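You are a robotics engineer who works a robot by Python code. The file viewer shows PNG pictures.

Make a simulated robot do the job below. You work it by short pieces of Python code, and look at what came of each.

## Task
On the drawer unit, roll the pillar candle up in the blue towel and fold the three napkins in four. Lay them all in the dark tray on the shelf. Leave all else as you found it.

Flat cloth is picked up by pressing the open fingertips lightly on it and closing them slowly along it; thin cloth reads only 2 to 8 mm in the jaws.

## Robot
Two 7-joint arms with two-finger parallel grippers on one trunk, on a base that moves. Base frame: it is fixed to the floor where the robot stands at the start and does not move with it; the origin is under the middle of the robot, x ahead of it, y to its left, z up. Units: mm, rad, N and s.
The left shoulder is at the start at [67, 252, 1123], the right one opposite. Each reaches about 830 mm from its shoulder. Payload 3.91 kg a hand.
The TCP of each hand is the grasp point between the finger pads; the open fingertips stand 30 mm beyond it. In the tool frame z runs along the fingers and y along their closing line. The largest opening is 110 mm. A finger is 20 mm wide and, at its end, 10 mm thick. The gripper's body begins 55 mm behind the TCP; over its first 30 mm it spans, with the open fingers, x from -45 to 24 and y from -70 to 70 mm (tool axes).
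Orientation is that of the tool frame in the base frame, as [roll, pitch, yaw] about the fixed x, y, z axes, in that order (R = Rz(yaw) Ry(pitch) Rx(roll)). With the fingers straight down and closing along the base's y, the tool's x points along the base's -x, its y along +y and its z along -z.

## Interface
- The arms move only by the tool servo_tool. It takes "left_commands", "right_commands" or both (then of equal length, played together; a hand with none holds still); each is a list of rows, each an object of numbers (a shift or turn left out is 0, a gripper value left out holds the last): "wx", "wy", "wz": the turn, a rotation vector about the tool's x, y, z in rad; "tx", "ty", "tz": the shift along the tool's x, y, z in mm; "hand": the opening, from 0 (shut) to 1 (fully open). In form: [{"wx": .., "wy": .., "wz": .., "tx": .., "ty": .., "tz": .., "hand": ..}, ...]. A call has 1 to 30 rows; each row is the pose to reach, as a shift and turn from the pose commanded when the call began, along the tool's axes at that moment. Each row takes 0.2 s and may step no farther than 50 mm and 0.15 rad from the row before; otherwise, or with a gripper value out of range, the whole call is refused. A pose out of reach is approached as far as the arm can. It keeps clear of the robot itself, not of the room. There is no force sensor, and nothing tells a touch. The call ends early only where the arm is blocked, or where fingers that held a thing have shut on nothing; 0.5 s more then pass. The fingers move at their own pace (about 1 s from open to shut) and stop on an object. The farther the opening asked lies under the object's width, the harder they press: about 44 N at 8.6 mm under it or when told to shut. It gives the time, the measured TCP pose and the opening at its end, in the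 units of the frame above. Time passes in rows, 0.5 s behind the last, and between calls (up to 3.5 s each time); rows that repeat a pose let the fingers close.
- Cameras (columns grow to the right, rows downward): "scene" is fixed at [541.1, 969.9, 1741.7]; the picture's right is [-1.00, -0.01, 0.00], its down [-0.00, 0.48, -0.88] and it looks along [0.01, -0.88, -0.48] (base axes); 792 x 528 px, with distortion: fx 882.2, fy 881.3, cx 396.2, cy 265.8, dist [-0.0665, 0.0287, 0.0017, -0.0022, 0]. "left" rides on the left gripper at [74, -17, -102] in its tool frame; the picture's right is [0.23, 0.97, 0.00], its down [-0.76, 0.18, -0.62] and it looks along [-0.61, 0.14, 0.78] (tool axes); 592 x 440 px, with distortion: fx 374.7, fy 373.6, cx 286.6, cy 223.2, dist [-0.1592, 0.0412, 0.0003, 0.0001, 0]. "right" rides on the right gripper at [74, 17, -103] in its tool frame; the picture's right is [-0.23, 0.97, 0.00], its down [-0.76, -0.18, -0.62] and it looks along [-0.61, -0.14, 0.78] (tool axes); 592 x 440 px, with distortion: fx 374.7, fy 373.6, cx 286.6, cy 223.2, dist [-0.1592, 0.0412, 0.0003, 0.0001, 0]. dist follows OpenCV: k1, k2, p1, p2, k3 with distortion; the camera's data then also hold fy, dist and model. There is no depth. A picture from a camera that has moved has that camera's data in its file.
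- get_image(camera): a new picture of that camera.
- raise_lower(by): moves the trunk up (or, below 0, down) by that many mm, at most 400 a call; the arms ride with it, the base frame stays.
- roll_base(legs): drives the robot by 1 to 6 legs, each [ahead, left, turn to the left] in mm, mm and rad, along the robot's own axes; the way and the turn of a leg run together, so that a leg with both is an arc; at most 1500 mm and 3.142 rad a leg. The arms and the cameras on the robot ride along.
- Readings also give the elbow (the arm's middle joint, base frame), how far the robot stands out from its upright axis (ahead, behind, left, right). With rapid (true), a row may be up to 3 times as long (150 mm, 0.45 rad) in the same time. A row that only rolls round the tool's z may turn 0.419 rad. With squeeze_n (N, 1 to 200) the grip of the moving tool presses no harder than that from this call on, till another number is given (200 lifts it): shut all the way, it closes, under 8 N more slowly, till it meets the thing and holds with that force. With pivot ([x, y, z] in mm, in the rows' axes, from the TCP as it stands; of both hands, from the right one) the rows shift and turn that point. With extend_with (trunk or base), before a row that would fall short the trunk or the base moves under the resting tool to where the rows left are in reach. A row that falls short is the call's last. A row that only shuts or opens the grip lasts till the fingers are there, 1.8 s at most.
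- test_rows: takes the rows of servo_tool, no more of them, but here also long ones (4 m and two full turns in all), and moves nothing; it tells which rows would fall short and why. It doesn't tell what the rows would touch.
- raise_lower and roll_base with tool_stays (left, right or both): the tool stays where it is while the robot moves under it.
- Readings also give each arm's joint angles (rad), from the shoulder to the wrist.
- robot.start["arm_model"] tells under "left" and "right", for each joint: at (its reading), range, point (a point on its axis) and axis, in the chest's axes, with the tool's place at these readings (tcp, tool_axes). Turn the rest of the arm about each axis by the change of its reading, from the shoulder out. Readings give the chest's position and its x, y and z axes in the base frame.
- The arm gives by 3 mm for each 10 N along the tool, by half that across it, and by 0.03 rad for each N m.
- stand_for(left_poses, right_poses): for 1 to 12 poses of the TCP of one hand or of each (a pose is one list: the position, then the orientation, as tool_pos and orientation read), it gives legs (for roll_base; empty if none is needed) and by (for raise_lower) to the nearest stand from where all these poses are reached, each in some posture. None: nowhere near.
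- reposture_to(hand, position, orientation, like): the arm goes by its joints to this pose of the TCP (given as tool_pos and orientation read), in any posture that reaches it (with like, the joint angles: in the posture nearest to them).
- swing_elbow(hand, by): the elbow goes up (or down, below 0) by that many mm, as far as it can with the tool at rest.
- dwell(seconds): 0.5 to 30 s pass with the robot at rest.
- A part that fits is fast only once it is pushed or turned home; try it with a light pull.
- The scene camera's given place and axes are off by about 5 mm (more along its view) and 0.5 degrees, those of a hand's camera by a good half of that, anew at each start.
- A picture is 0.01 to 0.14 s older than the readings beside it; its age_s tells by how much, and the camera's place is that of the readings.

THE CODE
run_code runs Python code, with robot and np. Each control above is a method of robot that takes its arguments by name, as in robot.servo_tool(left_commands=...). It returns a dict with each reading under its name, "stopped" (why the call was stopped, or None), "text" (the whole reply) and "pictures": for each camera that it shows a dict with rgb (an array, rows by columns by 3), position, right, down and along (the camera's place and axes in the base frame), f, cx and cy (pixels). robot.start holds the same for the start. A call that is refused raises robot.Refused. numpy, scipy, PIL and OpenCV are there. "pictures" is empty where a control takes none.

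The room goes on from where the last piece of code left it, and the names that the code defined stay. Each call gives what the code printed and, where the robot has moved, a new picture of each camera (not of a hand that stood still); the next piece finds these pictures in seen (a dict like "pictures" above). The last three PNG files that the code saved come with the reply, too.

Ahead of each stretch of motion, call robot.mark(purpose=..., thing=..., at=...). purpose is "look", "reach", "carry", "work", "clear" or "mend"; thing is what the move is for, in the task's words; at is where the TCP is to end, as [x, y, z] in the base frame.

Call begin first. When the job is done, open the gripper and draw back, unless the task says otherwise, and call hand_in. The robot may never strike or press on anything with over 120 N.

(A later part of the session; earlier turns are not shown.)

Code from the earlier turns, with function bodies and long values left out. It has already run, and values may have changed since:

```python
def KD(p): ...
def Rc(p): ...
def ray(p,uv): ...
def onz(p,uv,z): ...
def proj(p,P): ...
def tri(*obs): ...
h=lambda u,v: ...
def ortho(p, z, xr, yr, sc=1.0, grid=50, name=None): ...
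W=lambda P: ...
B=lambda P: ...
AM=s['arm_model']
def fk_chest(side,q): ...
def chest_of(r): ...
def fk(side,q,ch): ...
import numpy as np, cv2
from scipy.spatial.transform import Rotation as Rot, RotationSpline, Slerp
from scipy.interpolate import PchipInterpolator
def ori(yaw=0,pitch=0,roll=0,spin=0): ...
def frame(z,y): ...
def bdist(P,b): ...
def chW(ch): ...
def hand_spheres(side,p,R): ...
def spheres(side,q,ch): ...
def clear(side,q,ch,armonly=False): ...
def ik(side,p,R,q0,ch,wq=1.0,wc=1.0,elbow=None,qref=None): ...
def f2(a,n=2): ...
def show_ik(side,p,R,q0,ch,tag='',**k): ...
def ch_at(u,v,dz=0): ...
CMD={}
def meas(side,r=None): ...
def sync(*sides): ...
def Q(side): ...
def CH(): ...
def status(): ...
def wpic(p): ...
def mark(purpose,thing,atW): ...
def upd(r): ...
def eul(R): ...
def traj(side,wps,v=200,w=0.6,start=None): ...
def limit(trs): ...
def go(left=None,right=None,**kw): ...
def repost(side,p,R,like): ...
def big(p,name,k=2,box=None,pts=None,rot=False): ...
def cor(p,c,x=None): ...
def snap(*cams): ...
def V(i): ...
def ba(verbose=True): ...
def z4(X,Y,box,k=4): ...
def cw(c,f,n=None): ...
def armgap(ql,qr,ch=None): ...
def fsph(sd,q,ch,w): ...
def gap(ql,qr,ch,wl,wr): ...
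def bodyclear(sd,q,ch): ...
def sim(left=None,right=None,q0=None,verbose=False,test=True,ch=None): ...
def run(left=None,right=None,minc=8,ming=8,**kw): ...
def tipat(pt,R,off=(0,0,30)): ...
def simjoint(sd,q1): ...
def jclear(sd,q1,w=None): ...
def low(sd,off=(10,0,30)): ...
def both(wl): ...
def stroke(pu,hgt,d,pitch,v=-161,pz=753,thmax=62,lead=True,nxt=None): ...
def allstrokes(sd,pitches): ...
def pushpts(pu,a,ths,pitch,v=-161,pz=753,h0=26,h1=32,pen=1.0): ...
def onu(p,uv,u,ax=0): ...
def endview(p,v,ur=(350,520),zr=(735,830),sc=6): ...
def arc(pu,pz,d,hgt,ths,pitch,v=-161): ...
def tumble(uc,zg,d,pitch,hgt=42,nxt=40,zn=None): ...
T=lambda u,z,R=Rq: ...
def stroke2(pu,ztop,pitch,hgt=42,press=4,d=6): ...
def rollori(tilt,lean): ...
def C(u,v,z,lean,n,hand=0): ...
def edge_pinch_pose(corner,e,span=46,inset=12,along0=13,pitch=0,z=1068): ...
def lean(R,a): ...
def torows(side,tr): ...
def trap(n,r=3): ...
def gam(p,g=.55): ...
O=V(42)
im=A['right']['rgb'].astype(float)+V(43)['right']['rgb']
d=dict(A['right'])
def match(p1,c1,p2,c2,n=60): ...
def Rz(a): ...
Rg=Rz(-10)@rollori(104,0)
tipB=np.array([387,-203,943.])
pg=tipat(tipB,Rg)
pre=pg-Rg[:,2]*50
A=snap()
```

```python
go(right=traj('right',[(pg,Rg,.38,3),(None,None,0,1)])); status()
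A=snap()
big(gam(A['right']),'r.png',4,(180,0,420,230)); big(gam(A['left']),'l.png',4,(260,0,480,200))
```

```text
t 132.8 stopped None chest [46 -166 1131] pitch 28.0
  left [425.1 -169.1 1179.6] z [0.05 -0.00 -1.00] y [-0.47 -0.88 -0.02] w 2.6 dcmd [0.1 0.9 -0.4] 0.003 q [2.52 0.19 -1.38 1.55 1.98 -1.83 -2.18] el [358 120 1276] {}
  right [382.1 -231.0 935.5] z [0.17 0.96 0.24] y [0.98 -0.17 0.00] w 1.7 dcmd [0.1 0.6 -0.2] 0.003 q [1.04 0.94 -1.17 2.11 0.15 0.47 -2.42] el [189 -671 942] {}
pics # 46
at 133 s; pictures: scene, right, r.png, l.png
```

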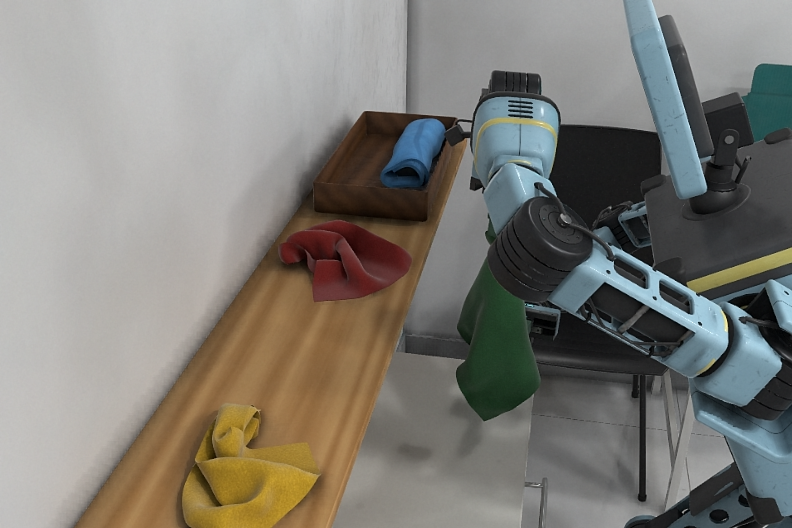

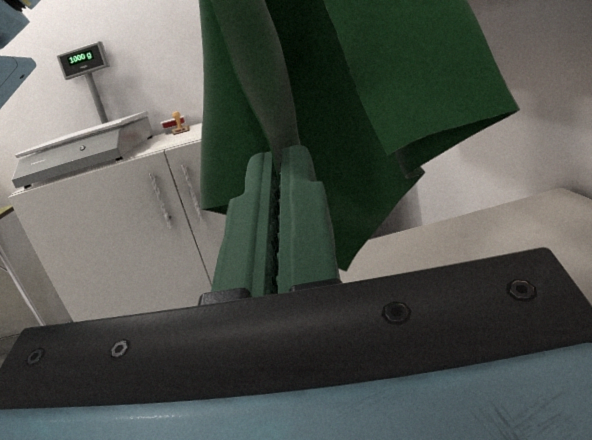

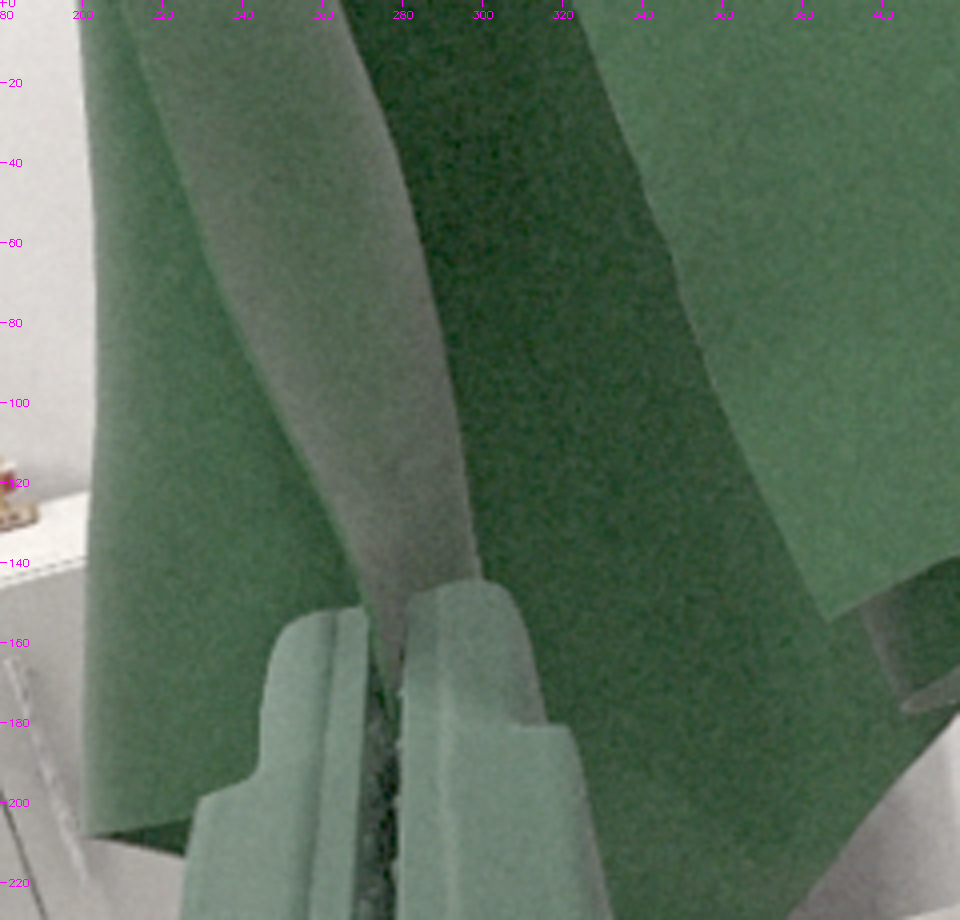

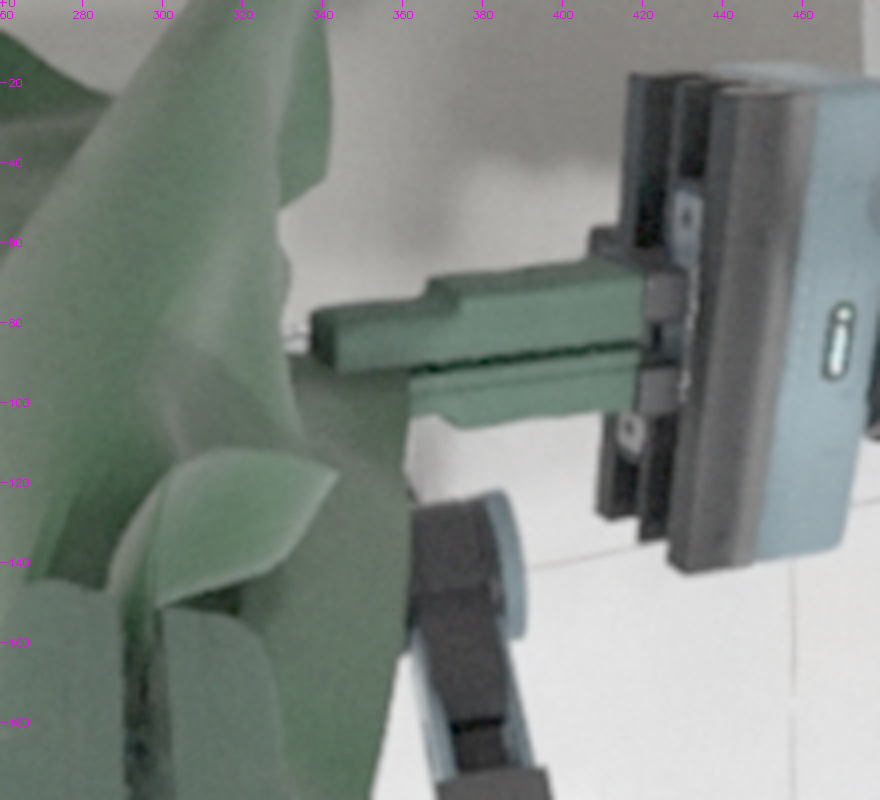

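```python
def Lori(tilt,ln,yaw=-90): return lean(ori(yaw,tilt),ln)
LOFF=np.array([-10,0,30.]); ROFF=np.array([10,0,22.])   # inner pad points
def pts_now(): return CMD['left'][0]+CMD['left'][1]@LOFF, CMD['right'][0]+CMD['right'][1]@ROFF
a,b=pts_now(); print(a,b,np.linalg.norm(a-b))
def two(keys,n_each):
    """keys: list of (left point, left R, direction left->right, distance, right R); smooth rows for both hands"""
    a,b=pts_now(); K=[(a,CMD['left'][1],(b-a)/np.linalg.norm(b-a),np.linalg.norm(b-a),CMD['right'][1])]+list(keys)
    T=np.r_[0,np.cumsum(n_each)]; n=T[-1]; t=trap(n,2)*n
    I=lambda X:(PchipInterpolator(T,np.array(X))(t))
    Pa=I([np.array(k[0],float) for k in K]); D=I([np.array(k[2],float)/np.linalg.norm(k[2]) for k in K]); D/=np.linalg.norm(D,axis=1)[:,None]; d=I([k[3] for k in K])
    t=np.minimum(t,n)
    RL=Slerp(T,Rot.from_matrix(np.array([k[1] for k in K])))(t).as_matrix(); RR=Slerp(T,Rot.from_matrix(np.array([k[4] for k in K])))(t).as_matrix()
    return [(Pa[i]-RL[i]@LOFF,RL[i],0.) for i in range(n)],[(Pa[i]+D[i]*d[i]-RR[i]@ROFF,RR[i],0.) for i in range(n)]
def dirv(el,du=0): return np.array([du,-np.cos(np.radians(el)),np.sin(np.radians(el))])
L,Rr=two([((410,-175,1135),Lori(3,2,-165),dirv(-45,-.1),208,rollori(80,0)),
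          ((385,-185,1095),Lori(12,0,-122),dirv(-15,-.03),210,rollori(58,0)),
          ((335,-192,1020),Lori(25,-5),dirv(10),212,rollori(40,-5))],[8,8,8])
o=sim(L,Rr,verbose=True)
```

```text
[ 417.8 -165.3 1149.6] [ 385.2 -213.   950.8] 207.02882837814795
0 left [425 -170 1180] [2.55 0.19 -1.41 1.54 2.01 -1.81 -2.16] [355 119 1282] 0.0 {}
0 right [382 -238 937] [1.07 0.97 -1.19 2.12 0.14 0.47 -2.39] [190 -677 952] 0.0 {}
1 left [426 -170 1179] [2.57 0.19 -1.44 1.54 2.03 -1.79 -2.10] [352 120 1287] 0.0 {}
1 right [383 -250 941] [1.13 1.02 -1.22 2.13 0.12 0.49 -2.33] [190 -687 969] 0.0 {}
2 left [426 -171 1178] [2.59 0.19 -1.47 1.53 2.06 -1.77 -2.01] [349 120 1292] 0.0 {}
2 right [385 -268 946] [1.21 1.09 -1.26 2.14 0.08 0.51 -2.24] [188 -700 993] 0.0 {}
3 left [425 -171 1176] [2.60 0.19 -1.50 1.53 2.08 -1.75 -1.92] [347 120 1296] 0.0 {}
3 right [386 -285 952] [1.29 1.15 -1.31 2.15 0.02 0.54 -2.13] [185 -711 1015] 0.0 {}
4 left [425 -171 1174] [2.62 0.19 -1.52 1.53 2.10 -1.73 -1.83] [345 120 1298] 0.0 {}
4 right [387 -300 959] [1.38 1.21 -1.35 2.15 -0.05 0.57 -2.02] [181 -719 1035] 0.0 {}
5 left [423 -172 1172] [2.62 0.20 -1.54 1.54 2.12 -1.72 -1.73] [344 121 1300] 0.0 {}
5 right [388 -315 965] [1.45 1.25 -1.38 2.15 -0.13 0.61 -1.91] [176 -725 1051] 0.0 {}
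6 left [422 -172 1169] [2.63 0.20 -1.55 1.54 2.13 -1.70 -1.63] [343 122 1302] 0.0 {}
6 right [388 -329 973] [1.53 1.29 -1.41 2.15 -0.20 0.66 -1.79] [171 -730 1065] 0.0 {}
7 left [421 -172 1166] [2.64 0.20 -1.57 1.55 2.15 -1.68 -1.53] [342 123 1303] 0.0 {}
7 right [389 -341 980] [1.59 1.32 -1.42 2.14 -0.28 0.71 -1.68] [166 -733 1075] 0.0 {}
8 left [419 -172 1162] [2.64 0.21 -1.58 1.56 2.17 -1.66 -1.43] [341 126 1303] 0.0 {}
8 right [389 -352 988] [1.64 1.35 -1.42 2.14 -0.35 0.75 -1.59] [160 -736 1085] 0.0 {}
9 left [417 -172 1158] [2.64 0.22 -1.60 1.57 2.19 -1.63 -1.33] [341 130 1302] 0.0 {}
9 right [389 -364 996] [1.69 1.38 -1.42 2.15 -0.41 0.79 -1.50] [152 -739 1093] 0.0 {}
10 left [414 -172 1153] [2.64 0.23 -1.61 1.59 2.21 -1.60 -1.23] [341 134 1302] 0.0 {}
10 right [388 -375 1005] [1.74 1.41 -1.41 2.15 -0.46 0.83 -1.42] [145 -742 1100] 0.0 {}
11 left [411 -172 1147] [2.64 0.25 -1.63 1.62 2.23 -1.56 -1.13] [340 139 1301] 0.0 {}
11 right [387 -386 1014] [1.78 1.43 -1.40 2.15 -0.52 0.87 -1.34] [138 -744 1106] 0.0 {}
12 left [406 -172 1141] [2.64 0.27 -1.64 1.65 2.25 -1.52 -1.03] [339 145 1301] 0.0 {}
12 right [386 -395 1024] [1.82 1.45 -1.38 2.16 -0.57 0.92 -1.27] [133 -745 1111] 0.0 {}
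13 left [402 -172 1134] [2.64 0.28 -1.66 1.69 2.26 -1.48 -0.92] [338 150 1300] 0.0 {}
13 right [384 -402 1032] [1.85 1.46 -1.36 2.16 -0.61 0.97 -1.19] [129 -746 1115] 0.0 {}
14 left [397 -172 1127] [2.65 0.30 -1.68 1.73 2.27 -1.43 -0.82] [337 156 1300] 0.0 {}
14 right [381 -408 1040] [1.88 1.47 -1.34 2.17 -0.66 1.01 -1.13] [126 -747 1118] 0.0 {}
15 left [392 -171 1120] [2.65 0.32 -1.69 1.77 2.27 -1.37 -0.72] [336 163 1299] 0.0 {}
15 right [378 -413 1046] [1.91 1.48 -1.33 2.17 -0.69 1.06 -1.06] [125 -747 1120] 0.0 {}
16 left [386 -171 1111] [2.64 0.35 -1.71 1.82 2.27 -1.31 -0.64] [335 171 1297] 0.0 {'body': 56}
16 right [374 -417 1051] [1.94 1.48 -1.31 2.18 -0.72 1.10 -1.01] [124 -747 1122] 0.0 {}
17 left [379 -171 1102] [2.64 0.37 -1.72 1.87 2.27 -1.25 -0.55] [334 179 1295] 0.0 {'body': 52}
17 right [369 -420 1056] [1.96 1.48 -1.30 2.19 -0.75 1.15 -0.95] [124 -747 1124] 0.0 {}
18 left [372 -171 1091] [2.64 0.39 -1.74 1.93 2.26 -1.17 -0.46] [332 186 1293] 0.0 {'body': 48}
18 right [364 -422 1059] [1.98 1.48 -1.29 2.20 -0.77 1.19 -0.90] [124 -747 1126] 0.0 {}
19 left [364 -171 1080] [2.64 0.42 -1.77 1.99 2.24 -1.10 -0.36] [330 193 1291] 0.0 {'body': 45}
19 right [358 -424 1063] [2.01 1.47 -1.28 2.21 -0.79 1.23 -0.85] [125 -747 1127] 0.0 {}
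20 left [356 -170 1068] [2.65 0.43 -1.79 2.05 2.21 -1.02 -0.26] [328 200 1290] 0.0 {'body': 42}
20 right [351 -424 1065] [2.02 1.47 -1.26 2.23 -0.81 1.27 -0.80] [126 -747 1129] 0.0 {}
21 left [347 -170 1056] [2.65 0.45 -1.83 2.11 2.18 -0.93 -0.16] [326 204 1290] 0.0 {'body': 40}
21 right [344 -424 1066] [2.04 1.47 -1.26 2.25 -0.83 1.30 -0.75] [127 -746 1130] 0.0 {}
22 left [340 -170 1047] [2.66 0.46 -1.85 2.16 2.15 -0.87 -0.08] [325 207 1291] 0.0 {'body': 39}
22 right [339 -423 1067] [2.05 1.46 -1.25 2.26 -0.84 1.32 -0.71] [128 -746 1131] 0.0 {}
23 left [337 -170 1043] [2.67 0.46 -1.87 2.18 2.13 -0.84 -0.04] [324 208 1292] 0.0 {'body': 39}
23 right [336 -423 1067] [2.06 1.46 -1.25 2.27 -0.84 1.33 -0.70] [129 -746 1132] 0.0 {}
sim left 24 rows; end q [2.67 0.46 -1.87 2.18 2.13 -0.84 -0.04] el [324 208 1292] err 0.0 margin (0.2, 6, 0) {'body': (39, 23)}
sim right 24 rows; end q [2.06 1.46 -1.25 2.27 -0.84 1.33 -0.70] el [129 -746 1132] err 0.1 margin (0.24, 4, 23) {}
  arm gap (202, 8)
at 133 s; pictures: scene
```

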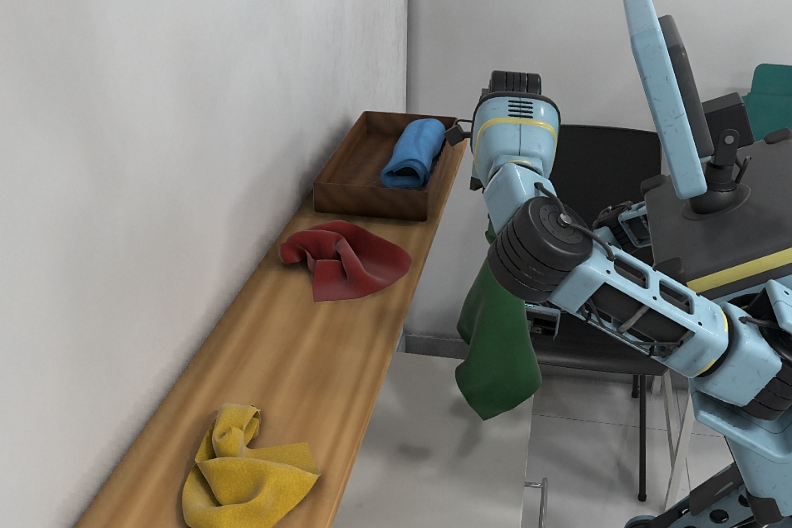

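```python
def pair(keys,n_each,start=None,ramp=2):
    """keys: (left pad point, left R, right pad point, right R)"""
    if start is None: a,b=pts_now(); start=(a,CMD['left'][1],b,CMD['right'][1])
    K=[start]+list(keys); T=np.r_[0,np.cumsum(n_each)]; n=T[-1]; t=np.minimum(trap(n,ramp)*n,n)
    I=lambda j:PchipInterpolator(T,np.array([k[j] for k in K],float))(t)
    S=lambda j:Slerp(T,Rot.from_matrix(np.array([k[j] for k in K])))(t).as_matrix()
    Pa,RL,Pb,RR=I(0),S(1),I(2),S(3)
    return [(Pa[i]-RL[i]@LOFF,RL[i],0.) for i in range(n)],[(Pb[i]-RR[i]@ROFF,RR[i],0.) for i in range(n)]
st=(L[-1][0]+L[-1][1]@LOFF,L[-1][1],Rr[-1][0]+Rr[-1][1]@ROFF,Rr[-1][1])
vl,vr=-192,-408
keys=[((315,vl,925),Lori(25,0),(315,vr,965),rollori(40,0)),
      ((420,vl,915),Lori(25,10),(430,vr,955),rollori(40,10)),
      ((490,vl,860),Lori(25,20),(520,vr,890),rollori(40,20)),
      ((525,vl,790),Lori(25,28),(562,vr,800),rollori(40,28)),
      ((455,vl,815),Lori(22,40),(455,vr,845),rollori(35,40)),
      ((385,vl,772),Lori(20,55),(345,vr,772),rollori(30,55))]
L2,R2=pair(keys,[4,4,4,4,5,5],start=st)
sv={k:list(v) for k,v in CMD.items()}; CMD['left']=list(L[-1]); CMD['right']=list(Rr[-1])
try: o2=sim(L2,R2,q0=o['q'],verbose=True)
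finally: CMD.update(sv)
```

```text
0 left [332 -170 1031] [2.66 0.45 -1.90 2.21 2.09 -0.80 -0.00] [325 205 1291] 0.0 {'body': 40}
0 right [331 -424 1055] [2.04 1.49 -1.26 2.30 -0.86 1.30 -0.72] [120 -748 1130] 0.0 {}
1 left [324 -170 1007] [2.66 0.42 -1.95 2.26 1.99 -0.72 0.07] [329 198 1291] 0.1 {'body': 46}
1 right [323 -425 1033] [2.00 1.54 -1.30 2.35 -0.90 1.25 -0.77] [105 -750 1127] 0.0 {}
2 left [318 -170 976] [2.65 0.38 -2.03 2.30 1.83 -0.63 0.18] [336 185 1288] 0.1 {'body': 41}
2 right [317 -428 1003] [1.95 1.58 -1.36 2.39 -0.97 1.17 -0.84] [91 -751 1125] 0.0 {}
3 left [316 -170 955] [2.64 0.35 -2.08 2.33 1.69 -0.58 0.29] [341 174 1285] 0.1 {'body': 39}
3 right [315 -429 982] [1.91 1.60 -1.40 2.41 -1.02 1.11 -0.89] [83 -752 1124] 0.0 {}
4 left [316 -170 947] [2.63 0.33 -2.11 2.34 1.58 -0.57 0.37] [343 169 1285] 0.1 {'body': 38}
4 right [316 -430 974] [1.89 1.61 -1.41 2.42 -1.05 1.07 -0.91] [80 -752 1124] 0.0 {}
5 left [337 -170 944] [2.63 0.33 -2.13 2.30 1.54 -0.57 0.35] [344 169 1283] 0.0 {'body': 47}
5 right [339 -430 971] [1.89 1.57 -1.42 2.37 -1.08 1.04 -0.94] [95 -751 1121] 0.0 {}
6 left [372 -170 942] [2.61 0.33 -2.15 2.22 1.56 -0.57 0.25] [346 171 1277] 0.0 {}
6 right [378 -430 969] [1.89 1.48 -1.42 2.26 -1.11 1.03 -0.97] [123 -747 1116] 0.0 {}
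7 left [406 -170 939] [2.59 0.33 -2.16 2.14 1.57 -0.57 0.16] [350 172 1270] 0.0 {}
7 right [416 -430 967] [1.89 1.40 -1.42 2.16 -1.14 1.02 -1.01] [150 -741 1112] 0.0 {}
8 left [429 -170 933] [2.57 0.32 -2.18 2.08 1.52 -0.56 0.14] [354 169 1265] 0.0 {}
8 right [445 -430 960] [1.88 1.34 -1.42 2.08 -1.16 0.99 -1.05] [168 -736 1107] 0.0 {'shelf': 44}
9 left [449 -170 919] [2.54 0.31 -2.21 2.04 1.43 -0.54 0.17] [360 164 1255] 0.0 {'shelf': 52}
9 right [472 -430 944] [1.85 1.29 -1.44 2.00 -1.19 0.94 -1.12] [184 -729 1100] 0.0 {'shelf': 24, 'tray': 49}
10 left [467 -170 901] [2.48 0.30 -2.23 1.99 1.30 -0.53 0.22] [367 161 1239] 0.0 {'shelf': 47}
10 right [496 -430 923] [1.81 1.24 -1.45 1.92 -1.21 0.88 -1.19] [198 -723 1091] 0.0 {'shelf': 21, 'tray': 48}
11 left [481 -170 883] [2.42 0.29 -2.23 1.96 1.17 -0.54 0.27] [374 159 1220] 0.1 {'shelf': 52}
11 right [515 -430 901] [1.77 1.19 -1.46 1.86 -1.23 0.81 -1.26] [209 -717 1082] 0.0 {'shelf': 27, 'tray': 50}
12 left [493 -170 862] [2.35 0.29 -2.23 1.92 1.05 -0.55 0.32] [380 159 1198] 0.0 {'shelf': 43}
12 right [531 -430 875] [1.72 1.15 -1.47 1.79 -1.23 0.75 -1.33] [218 -710 1070] 0.0 {'shelf': 27, 'tray': 54}
13 left [505 -170 836] [2.27 0.29 -2.22 1.86 0.92 -0.56 0.35] [386 158 1171] 0.0 {'shelf': 38}
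13 right [545 -430 843] [1.65 1.10 -1.47 1.71 -1.22 0.68 -1.43] [227 -702 1055] 0.0 {'shelf': 44}
14 left [512 -170 816] [2.20 0.29 -2.21 1.83 0.81 -0.58 0.38] [388 158 1149] 0.0 {'shelf': 38}
14 right [555 -430 817] [1.60 1.06 -1.47 1.65 -1.21 0.62 -1.52] [233 -695 1041] 0.0 {}
15 left [514 -170 810] [2.16 0.30 -2.20 1.83 0.72 -0.62 0.42] [389 160 1137] 0.0 {'shelf': 44}
15 right [556 -430 810] [1.57 1.06 -1.47 1.64 -1.22 0.58 -1.54] [232 -694 1037] 0.0 {}
16 left [504 -171 814] [2.14 0.31 -2.17 1.89 0.63 -0.70 0.47] [388 164 1132] 0.0 {'shelf': 55}
16 right [543 -430 817] [1.58 1.11 -1.49 1.74 -1.32 0.51 -1.46] [219 -704 1044] 0.1 {}
17 left [487 -171 821] [2.13 0.32 -2.16 1.97 0.55 -0.81 0.52] [387 167 1129] 0.0 {}
17 right [518 -429 831] [1.59 1.20 -1.52 1.88 -1.48 0.45 -1.32] [198 -717 1056] 0.1 {}
18 left [466 -171 829] [2.13 0.32 -2.15 2.06 0.47 -0.93 0.58] [387 167 1127] 0.0 {}
18 right [487 -429 845] [1.58 1.29 -1.52 2.04 -1.69 0.41 -1.13] [172 -730 1067] 0.2 {}
19 left [446 -171 833] [2.11 0.31 -2.14 2.13 0.41 -1.04 0.62] [388 164 1122] 0.0 {}
19 right [457 -429 854] [1.53 1.37 -1.50 2.17 -1.93 0.38 -0.94] [147 -739 1076] 0.2 {}
20 left [429 -172 832] [2.08 0.29 -2.15 2.18 0.33 -1.15 0.66] [390 157 1113] 0.0 {}
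20 right [432 -429 853] [1.44 1.43 -1.47 2.27 -2.23 0.34 -0.71] [128 -744 1080] 0.2 {}
21 left [413 -172 826] [2.04 0.26 -2.18 2.22 0.24 -1.27 0.70] [391 148 1099] 0.0 {}
21 right [408 -428 844] [1.28 1.47 -1.41 2.34 -2.65 0.31 -0.40] [112 -747 1082] 0.4 {}
22 left [397 -172 816] [1.99 0.22 -2.21 2.24 0.15 -1.38 0.73] [391 136 1081] 0.0 {'unit': 58}
22 right [383 -428 828] [0.34 1.42 -0.54 2.38 -2.85 0.34 -0.36] [80 -745 1055] 1.8 {}
23 left [381 -172 803] [1.93 0.18 -2.26 2.24 0.06 -1.49 0.76] [389 122 1059] 0.0 {'unit': 53}
23 right [358 -428 807] [-0.11 1.22 -0.16 2.39 -2.85 0.34 -0.62] [21 -729 1007] 0.4 {}
24 left [370 -172 792] [1.88 0.15 -2.29 2.22 0.00 -1.56 0.76] [387 113 1042] 0.0 {'unit': 53}
24 right [342 -428 789] [-0.22 1.09 -0.10 2.37 -2.84 0.31 -0.79] [-16 -711 983] 0.1 {}
25 left [365 -172 786] [1.85 0.14 -2.30 2.22 -0.03 -1.59 0.76] [384 109 1032] 0.0 {'unit': 55}
25 right [333 -428 780] [-0.26 1.01 -0.08 2.36 -2.79 0.29 -0.92] [-36 -699 970] 0.0 {}
sim left 26 rows; end q [1.85 0.14 -2.30 2.22 -0.03 -1.59 0.76] el [384 109 1032] err 0.1 margin (0.17, 4, 4) {'shelf': (38, 13), 'unit': (53, 23), 'body': (38, 4)}
sim right 26 rows; end q [-0.26 1.01 -0.08 2.36 -2.79 0.29 -0.92] el [-36 -699 970] err 1.9 margin (0.01, 5, 22) {'shelf': (21, 10), 'tray': (48, 10)}
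  arm gap (212, 0)
at 133 s; pictures: none, as the robot has not moved
```

```python
def simfrom(prevL,prevR,q,L2,R2,**k):
    sv={k_:list(v) for k_,v in CMD.items()}; CMD['left']=list(prevL[-1]); CMD['right']=list(prevR[-1])
    try: return sim(L2,R2,q0=q,**k)
    finally: CMD.update(sv)
for tl,ln in ((45,40),(45,50),(55,50),(55,60),(35,35)):
    keys=[((315,vl,925),Lori(25,0),(315,vr,965),rollori(40,0)),
      ((420,vl,915),Lori(25,10),(430,vr,955),rollori(40,10)),
      ((490,vl,860),Lori(25,20),(520,vr,890),rollori(40,20)),
      ((525,vl,790),Lori(25,28),(562,vr,800),rollori(42,25)),
      ((455,vl,815),Lori(22,40),(455,vr,845),rollori((42+tl)/2,(25+ln)/2)),
      ((385,vl,772),Lori(20,55),(345,vr,772),rollori(tl,ln))]
    L2,R2=pair(keys,[4,4,4,4,5,5],start=st); print(tl,ln); o2=simfrom(L,Rr,o['q'],L2,R2)
print(AM['right']['range'])
```

```text
45 40
sim left 26 rows; end q [1.85 0.14 -2.30 2.22 -0.03 -1.59 0.76] el [384 109 1032] err 0.1 margin (0.17, 4, 4) {'shelf': (38, 13), 'unit': (53, 23), 'body': (38, 4)}
sim right 26 rows; end q [0.62 1.47 -1.00 2.22 -0.72 0.06 -2.46] el [88 -747 1066] err 2.3 margin (0.1, 4, 4) {'shelf': (21, 10), 'tray': (48, 10)}
  arm gap (212, 0)
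45 50
sim left 26 rows; end q [1.85 0.14 -2.30 2.22 -0.03 -1.59 0.76] el [384 109 1032] err 0.1 margin (0.17, 4, 4) {'shelf': (38, 13), 'unit': (53, 23), 'body': (38, 4)}
sim right 26 rows; end q [1.25 1.48 -1.75 2.21 -1.90 -0.23 -1.43] el [102 -747 1074] err 3.1 margin (0.1, 4, 4) {'shelf': (21, 10), 'tray': (48, 10)}
  arm gap (212, 0)
55 50
sim left 26 rows; end q [1.85 0.14 -2.30 2.22 -0.03 -1.59 0.76] el [384 109 1032] err 0.1 margin (0.17, 4, 4) {'shelf': (38, 13), 'unit': (53, 23), 'body': (38, 4)}
sim right 26 rows; end q [0.05 1.27 -0.36 2.07 -0.46 0.38 -2.97] el [43 -733 1011] err 0.9 margin (0.01, 7, 23) {'shelf': (21, 10), 'tray': (48, 10)}
  arm gap (212, 0)
55 60
sim left 26 rows; end q [1.85 0.14 -2.30 2.22 -0.03 -1.59 0.76] el [384 109 1032] err 0.1 margin (0.17, 4, 4) {'shelf': (38, 13), 'unit': (53, 23), 'body': (38, 4)}
sim right 26 rows; end q [-0.09 1.04 -0.12 2.05 -0.71 0.50 -2.97] el [-5 -704 963] err 0.7 margin (0.01, 7, 22) {'shelf': (21, 10), 'unit': (79, 23), 'tray': (48, 10)}
  arm gap (212, 0)
35 35
sim left 26 rows; end q [1.85 0.14 -2.30 2.22 -0.03 -1.59 0.76] el [384 109 1032] err 0.1 margin (0.17, 4, 4) {'shelf': (38, 13), 'unit': (53, 23), 'body': (38, 4)}
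sim right 26 rows; end q [1.17 1.49 -1.53 2.34 -2.76 0.25 -0.31] el [100 -748 1080] err 0.5 margin (0.1, 4, 4) {'shelf': (21, 10), 'tray': (48, 10)}
  arm gap (212, 0)
[[-1.15192, 2.96706], [-0.40143, 2.56563], [-2.56563, 2.56563], [0.03491, 2.51327], [-2.86234, 2.86234], [-2.00713, 2.00713], [-3.00197, 3.00197]]
at 133 s; pictures: none, as the robot has not moved
```

```python
L,Rr=two([((410,-175,1135),Lori(3,2,-165),dirv(-45,-.1),208,rollori(80,0)),
          ((385,-185,1090),Lori(12,0,-122),dirv(-15,-.03),210,rollori(56,0)),
          ((335,-192,1005),Lori(22,0),dirv(10),213,rollori(36,0))],[8,8,8])
mark('work','green napkin',Rr[-1][0])
run(L,Rr)
upd(robot.dwell(seconds=1))
A=snap()
big(gam(A['scene'],.7),'s.png',3,(400,150,700,480)); big(gam(A['left'],.7),'l.png',2); big(gam(A['right'],.7),'r.png',2)
```

```text
sim left 24 rows; end q [2.69 0.41 -1.89 2.22 2.00 -0.83 0.07] el [325 193 1300] err 0.1 margin (0.2, 6, 0) {'body': (28, 22)}
sim right 24 rows; end q [2.06 1.47 -1.26 2.33 -0.95 1.31 -0.69] el [124 -747 1132] err 0.1 margin (0.18, 4, 23) {}
  arm gap (202, 7)
t 138.6 stopped None chest [46 -166 1132] pitch 28.0
  left [335.2 -170.2 1028.4] z [-0.00 -0.37 -0.93] y [1.00 0.00 -0.00] w 2.6 dcmd [0.2 1.3 -0.7] 0.002 q [2.56 0.45 -1.77 2.22 1.90 -0.95 0.13] el [341 203 1268] {}
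  right [336.3 -421.8 1053.6] z [-0.00 0.59 -0.81] y [1.00 0.00 -0.00] w 1.7 dcmd [1.3 1.0 -0.3] 0.005 q [2.09 1.47 -1.28 2.33 -0.95 1.31 -0.69] el [127 -746 1133] {}
pics # 47
at 140 s; pictures: scene, right, left, s.png, l.png, r.png
```

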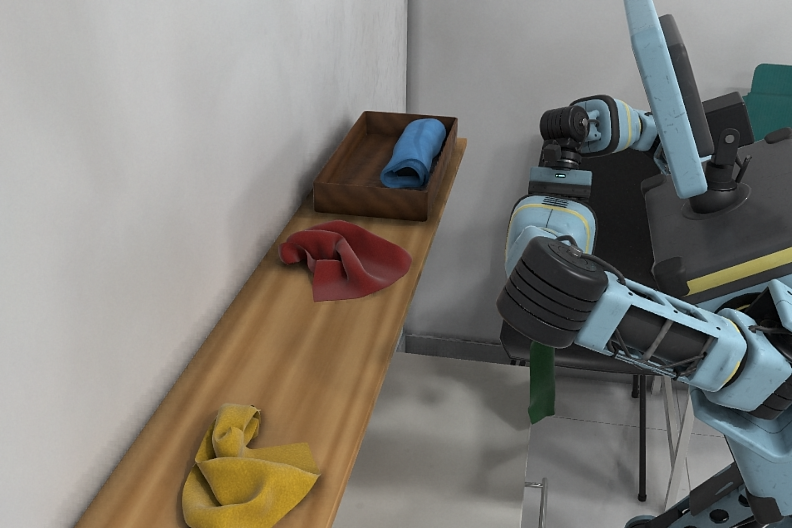

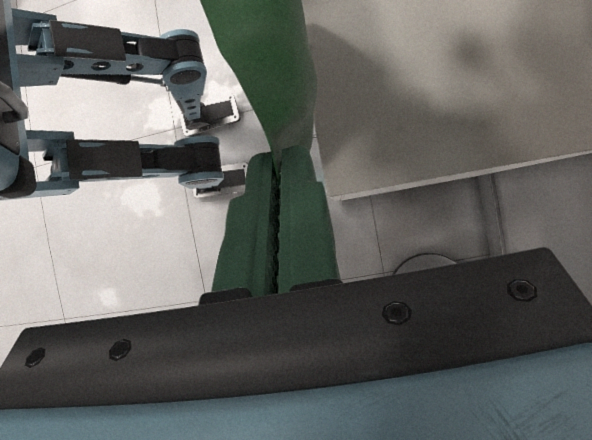

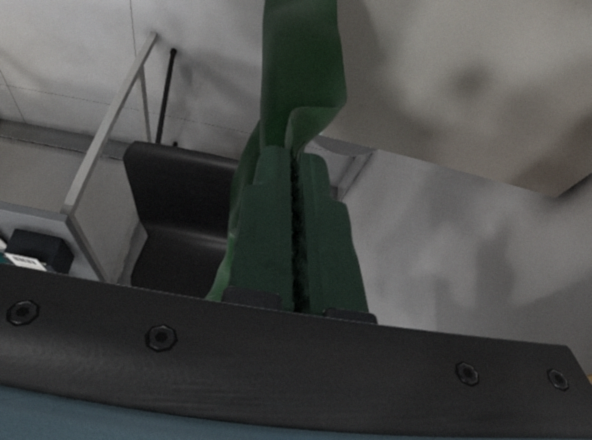

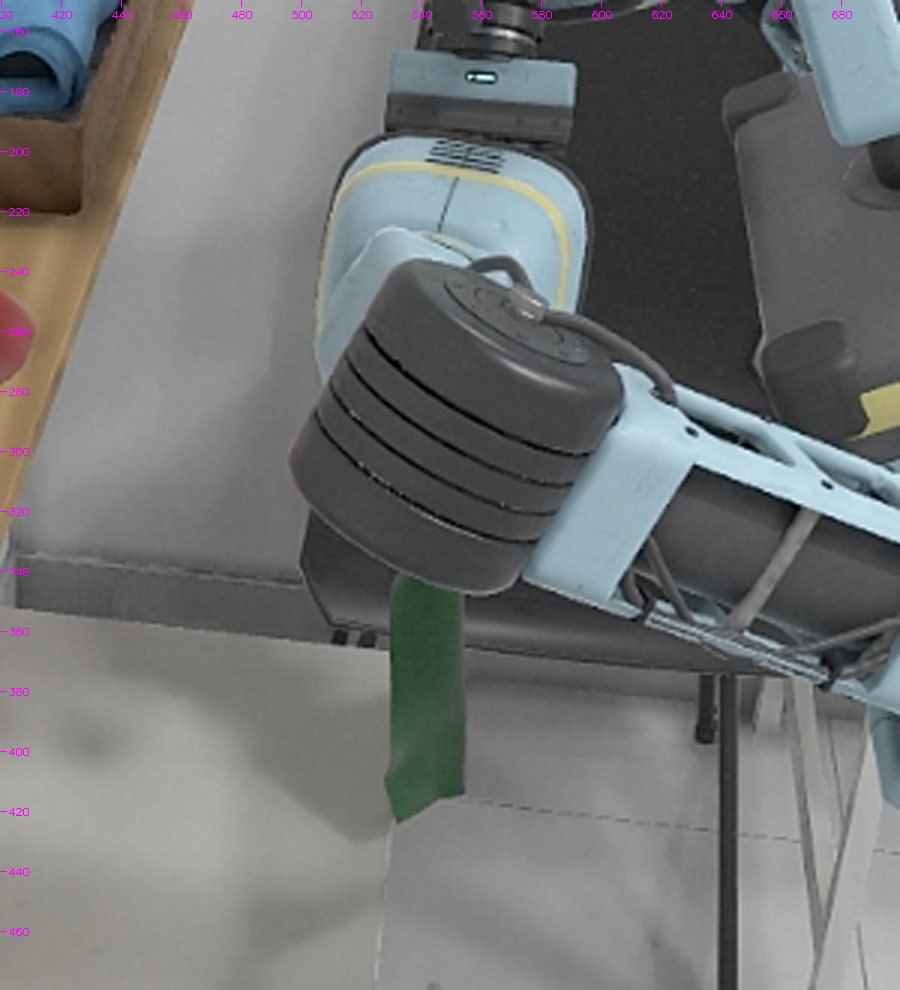

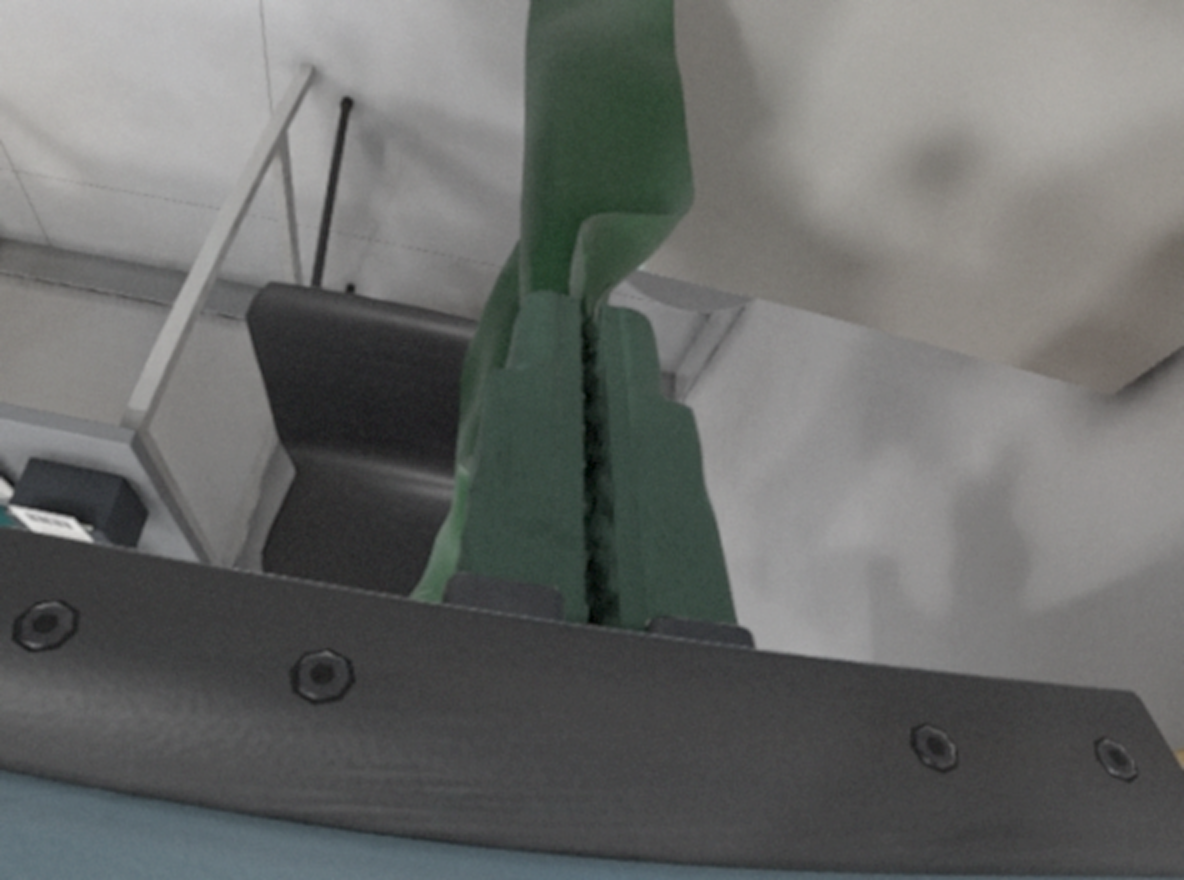

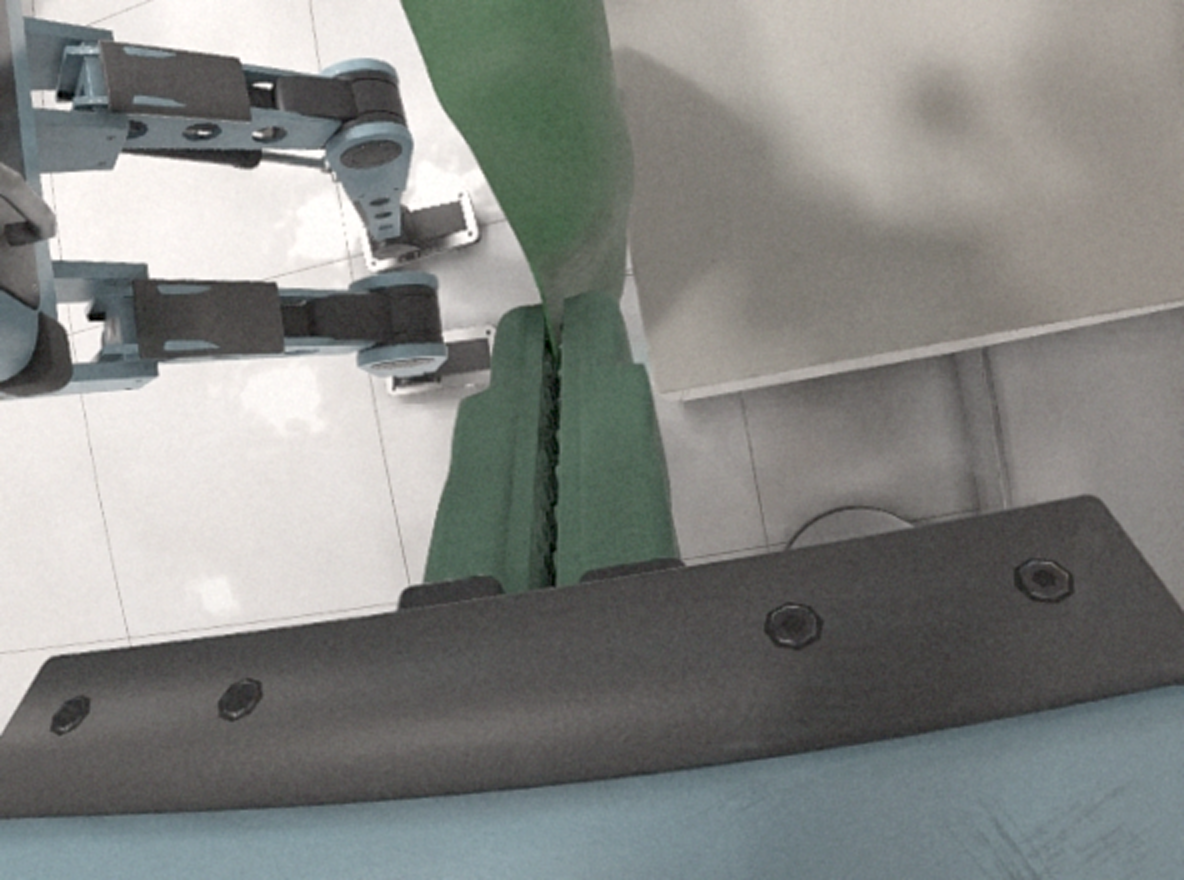

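```python
for v in (-165,-180,-200): print(v,f2(onu(A['scene'],(532,424),v,1),0),f2(onu(A['scene'],(554,414),v-30,1),0))
print('top edge from right cam')
for uv in [(201,0),(220,52),(245,100),(265,135),(274,160)]:
    c=A['right']; print(uv,[f2(onu(c,uv,u,0),0) for u in (325,330)])
print(f2(proj(A['scene'],np.array([[335,-437,800.],[335,-170,797]])),0))
print(f2(onz(A['right'],(333,198),749.5),0),f2(onz(A['right'],(591,152),749.5),0), f2(onz(A['left'],(557,197),749.5),0), f2(onz(A['left'],(325,137),749.5),0))
```

```text
-165 [346 -165 799] [310 -195 802]
-180 [346 -180 787] [309 -210 791]
-200 [345 -200 771] [308 -230 776]
top edge from right cam
(201, 0) ['[325 -351 1068]', '[330 -363 1086]']
(220, 52) ['[325 -363 1055]', '[330 -373 1075]']
(245, 100) ['[325 -373 1026]', '[330 -381 1051]']
(265, 135) ['[325 -382 991]', '[330 -389 1022]']
(274, 160) ['[325 -394 977]', '[330 -399 1010]']
[545 338 538 424]
[350 -418 750] [652 -420 750] [796 -423 750] [411 -420 750]
at 140 s; pictures: none, as the robot has not moved
```

```python
vl,vr=-211,-426
keys=[((321,-203,955),Lori(22,0),(321,-418,993),rollori(36,0)),
      ((326,vl,915),Lori(22,2),(326,vr,953),rollori(36,2)),
      ((400,vl,897),Lori(22,10),(410,vr,935),rollori(38,10)),
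      ((462,vl,853),Lori(24,20),(490,vr,880),rollori(40,20)),
      ((503,vl,788),Lori(24,27),(540,vr,798),rollori(40,25))]
L,Rr=pair(keys,[4,3,4,4,5])
mark('work','green napkin',Rr[-1][0])
run(L,Rr)
A=snap()
big(gam(A['scene'],.7),'s.png',3,(360,200,660,480)); big(gam(A['left'],.7),'l.png',2); big(gam(A['right'],.7),'r.png',2)
```

```text
sim left 20 rows; end q [2.11 0.27 -2.13 1.85 0.75 -0.71 0.40] el [391 151 1123] err 0.0 margin (0.24, 4, 4) {'shelf': (53, 17), 'unit': (72, 19), 'body': (41, 0)}
sim right 20 rows; end q [1.60 1.12 -1.52 1.67 -1.14 0.61 -1.58] el [219 -705 1048] err 0.0 margin (0.12, 4, 4) {'shelf': (51, 12), 'tray': (78, 12)}
  arm gap (212, 0)
t 144.2 stopped None chest [46 -166 1132] pitch 28.0
  left [492.5 -189.1 808.3] z [0.41 -0.41 -0.81] y [0.89 -0.00 0.45] w 2.3 dcmd [0.1 0.6 -0.5] 0.003 q [2.11 0.27 -2.14 1.85 0.74 -0.70 0.41] el [391 150 1125] {'shelf': 54}
  right [535.7 -447.5 806.8] z [0.32 0.64 -0.70] y [0.91 0.00 0.42] w 1.7 dcmd [0.1 0.3 -0.6] 0.006 q [1.64 1.12 -1.57 1.67 -1.13 0.60 -1.58] el [222 -705 1052] {}
pics # 48
at 144 s; pictures: scene, right, left, s.png, l.png, r.png
```

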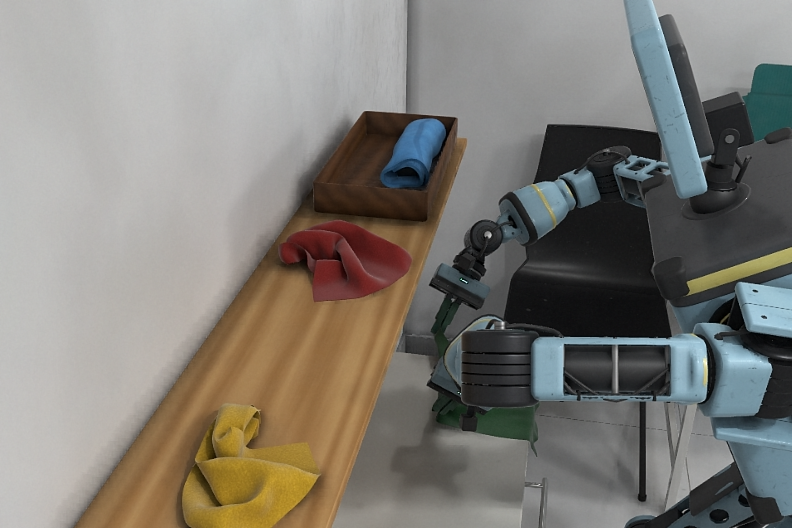

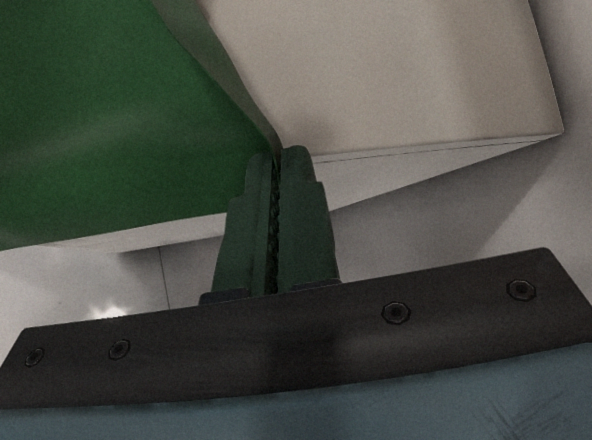

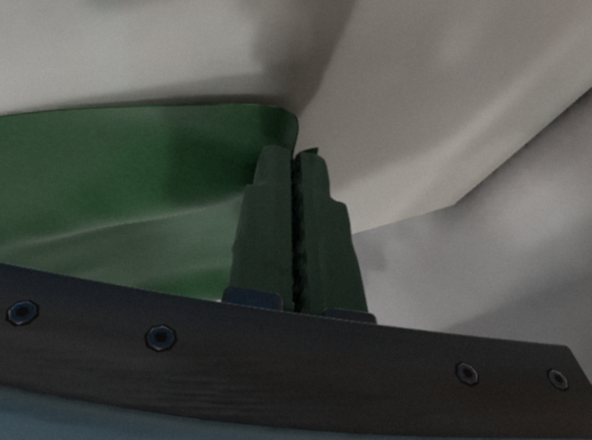

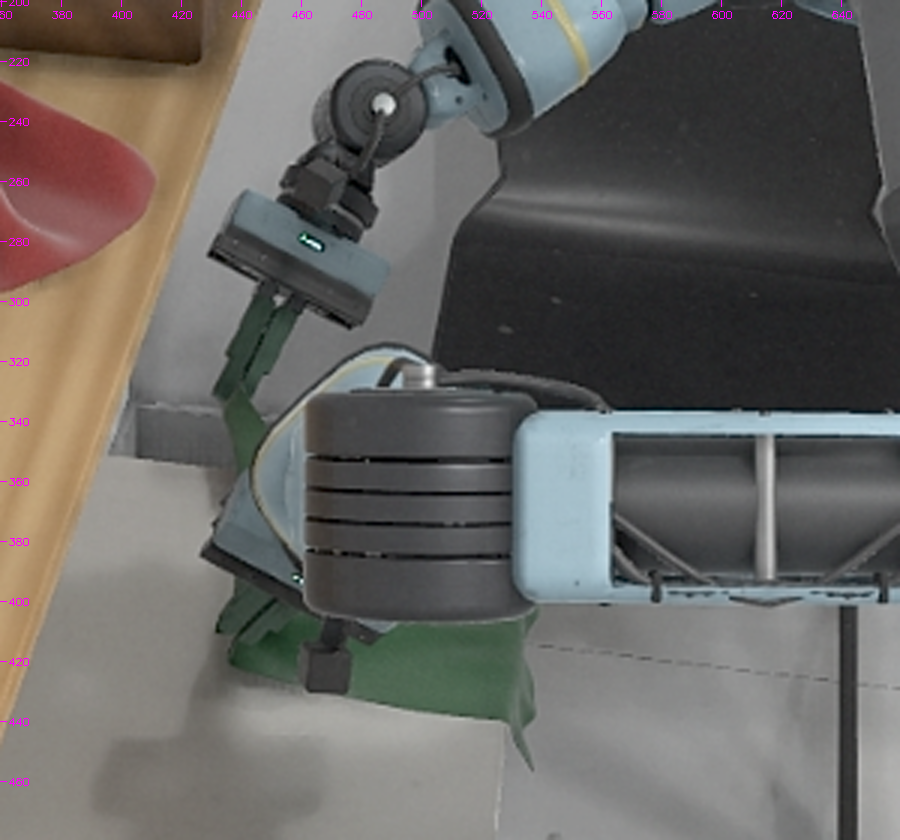

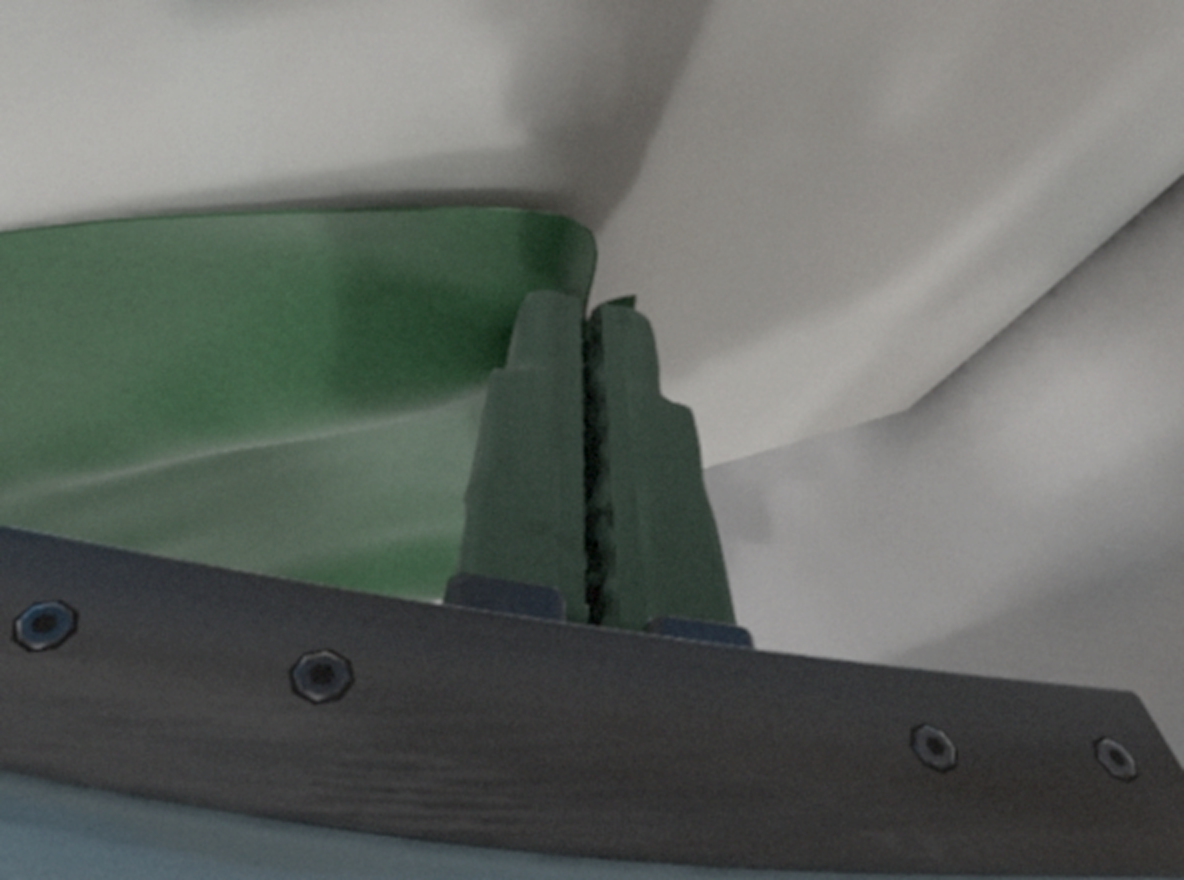

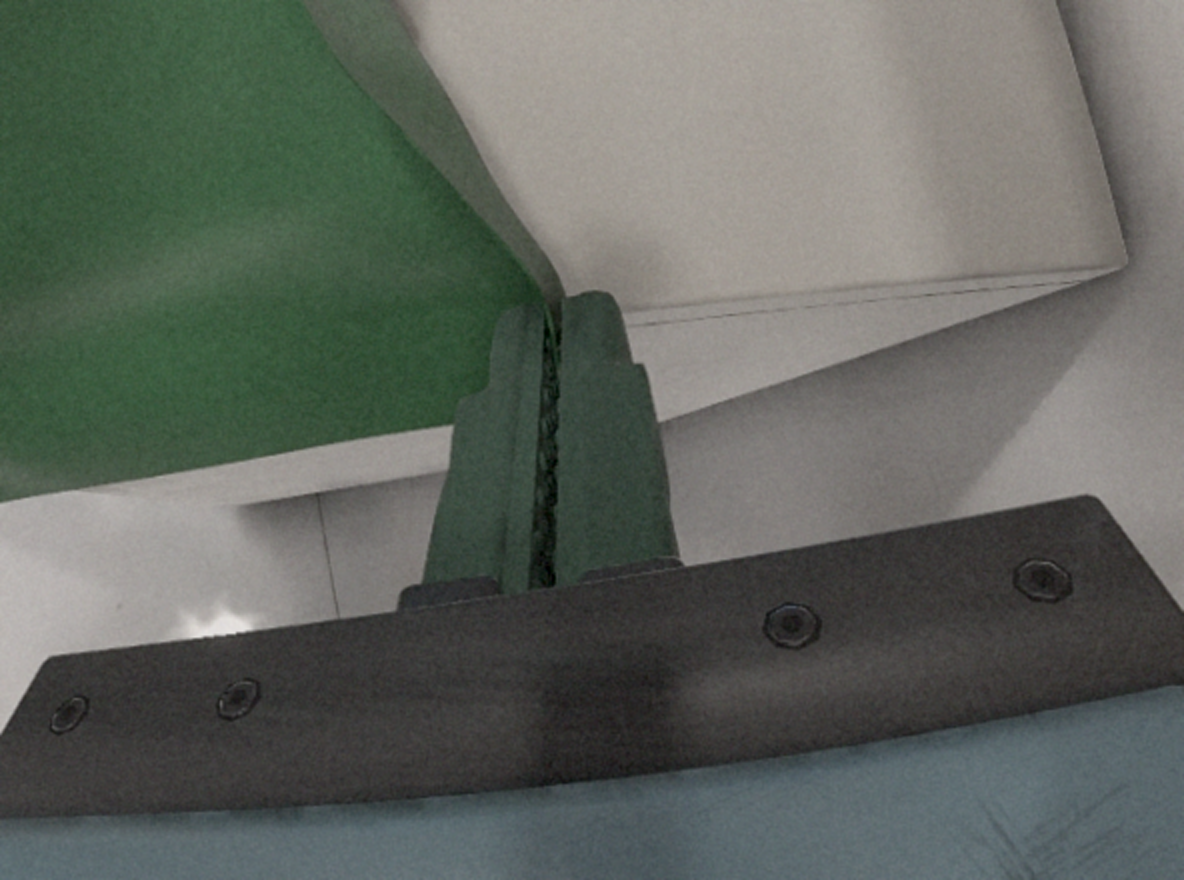

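```python
S=A['scene']
print('left edge on table',[f2(onz(S,u,750.5),0) for u in [(480,433),(500,437),(515,439),(528,440)]])
print('table front',f2(onz(S,(526,470),749.5),0),f2(onz(S,(527,445),749.5),0))
for v in (-185,-195,-205): print('corner A',f2(onu(S,(537,456),v,1),0))
print('left cam edge',[f2(onz(A['left'],u,751),0) for u in [(0,116),(50,110),(100,106)]])
print('right cam table edge',[f2(onz(A['right'],u,749.5),0) for u in [(312,156),(440,143),(561,130)]])
print('right cam cloth edge',[[f2(onz(A['right'],u,z),0) for z in (745,755,770)] for u in [(0,250),(100,232),(225,212)]])
big(gam(S,.6),'s.png',8,(490,390,570,470))
```

```text
left edge on table ['[434 -184 750]', '[398 -180 750]', '[372 -179 750]', '[350 -181 750]']
table front [348 -104 749] [350 -168 750]
corner A [331 -185 714]
corner A [331 -195 706]
corner A [331 -205 697]
left cam edge ['[411 -182 751]', '[426 -184 751]', '[442 -186 751]']
right cam table edge ['[574 -418 750]', '[658 -418 750]', '[775 -416 750]']
right cam cloth edge [['[420 -440 745]', '[425 -441 755]', '[431 -442 770]'], ['[466 -440 745]', '[468 -440 755]', '[471 -442 770]'], ['[525 -439 745]', '[524 -440 755]', '[522 -442 770]']]
at 144 s; pictures: s.png
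```

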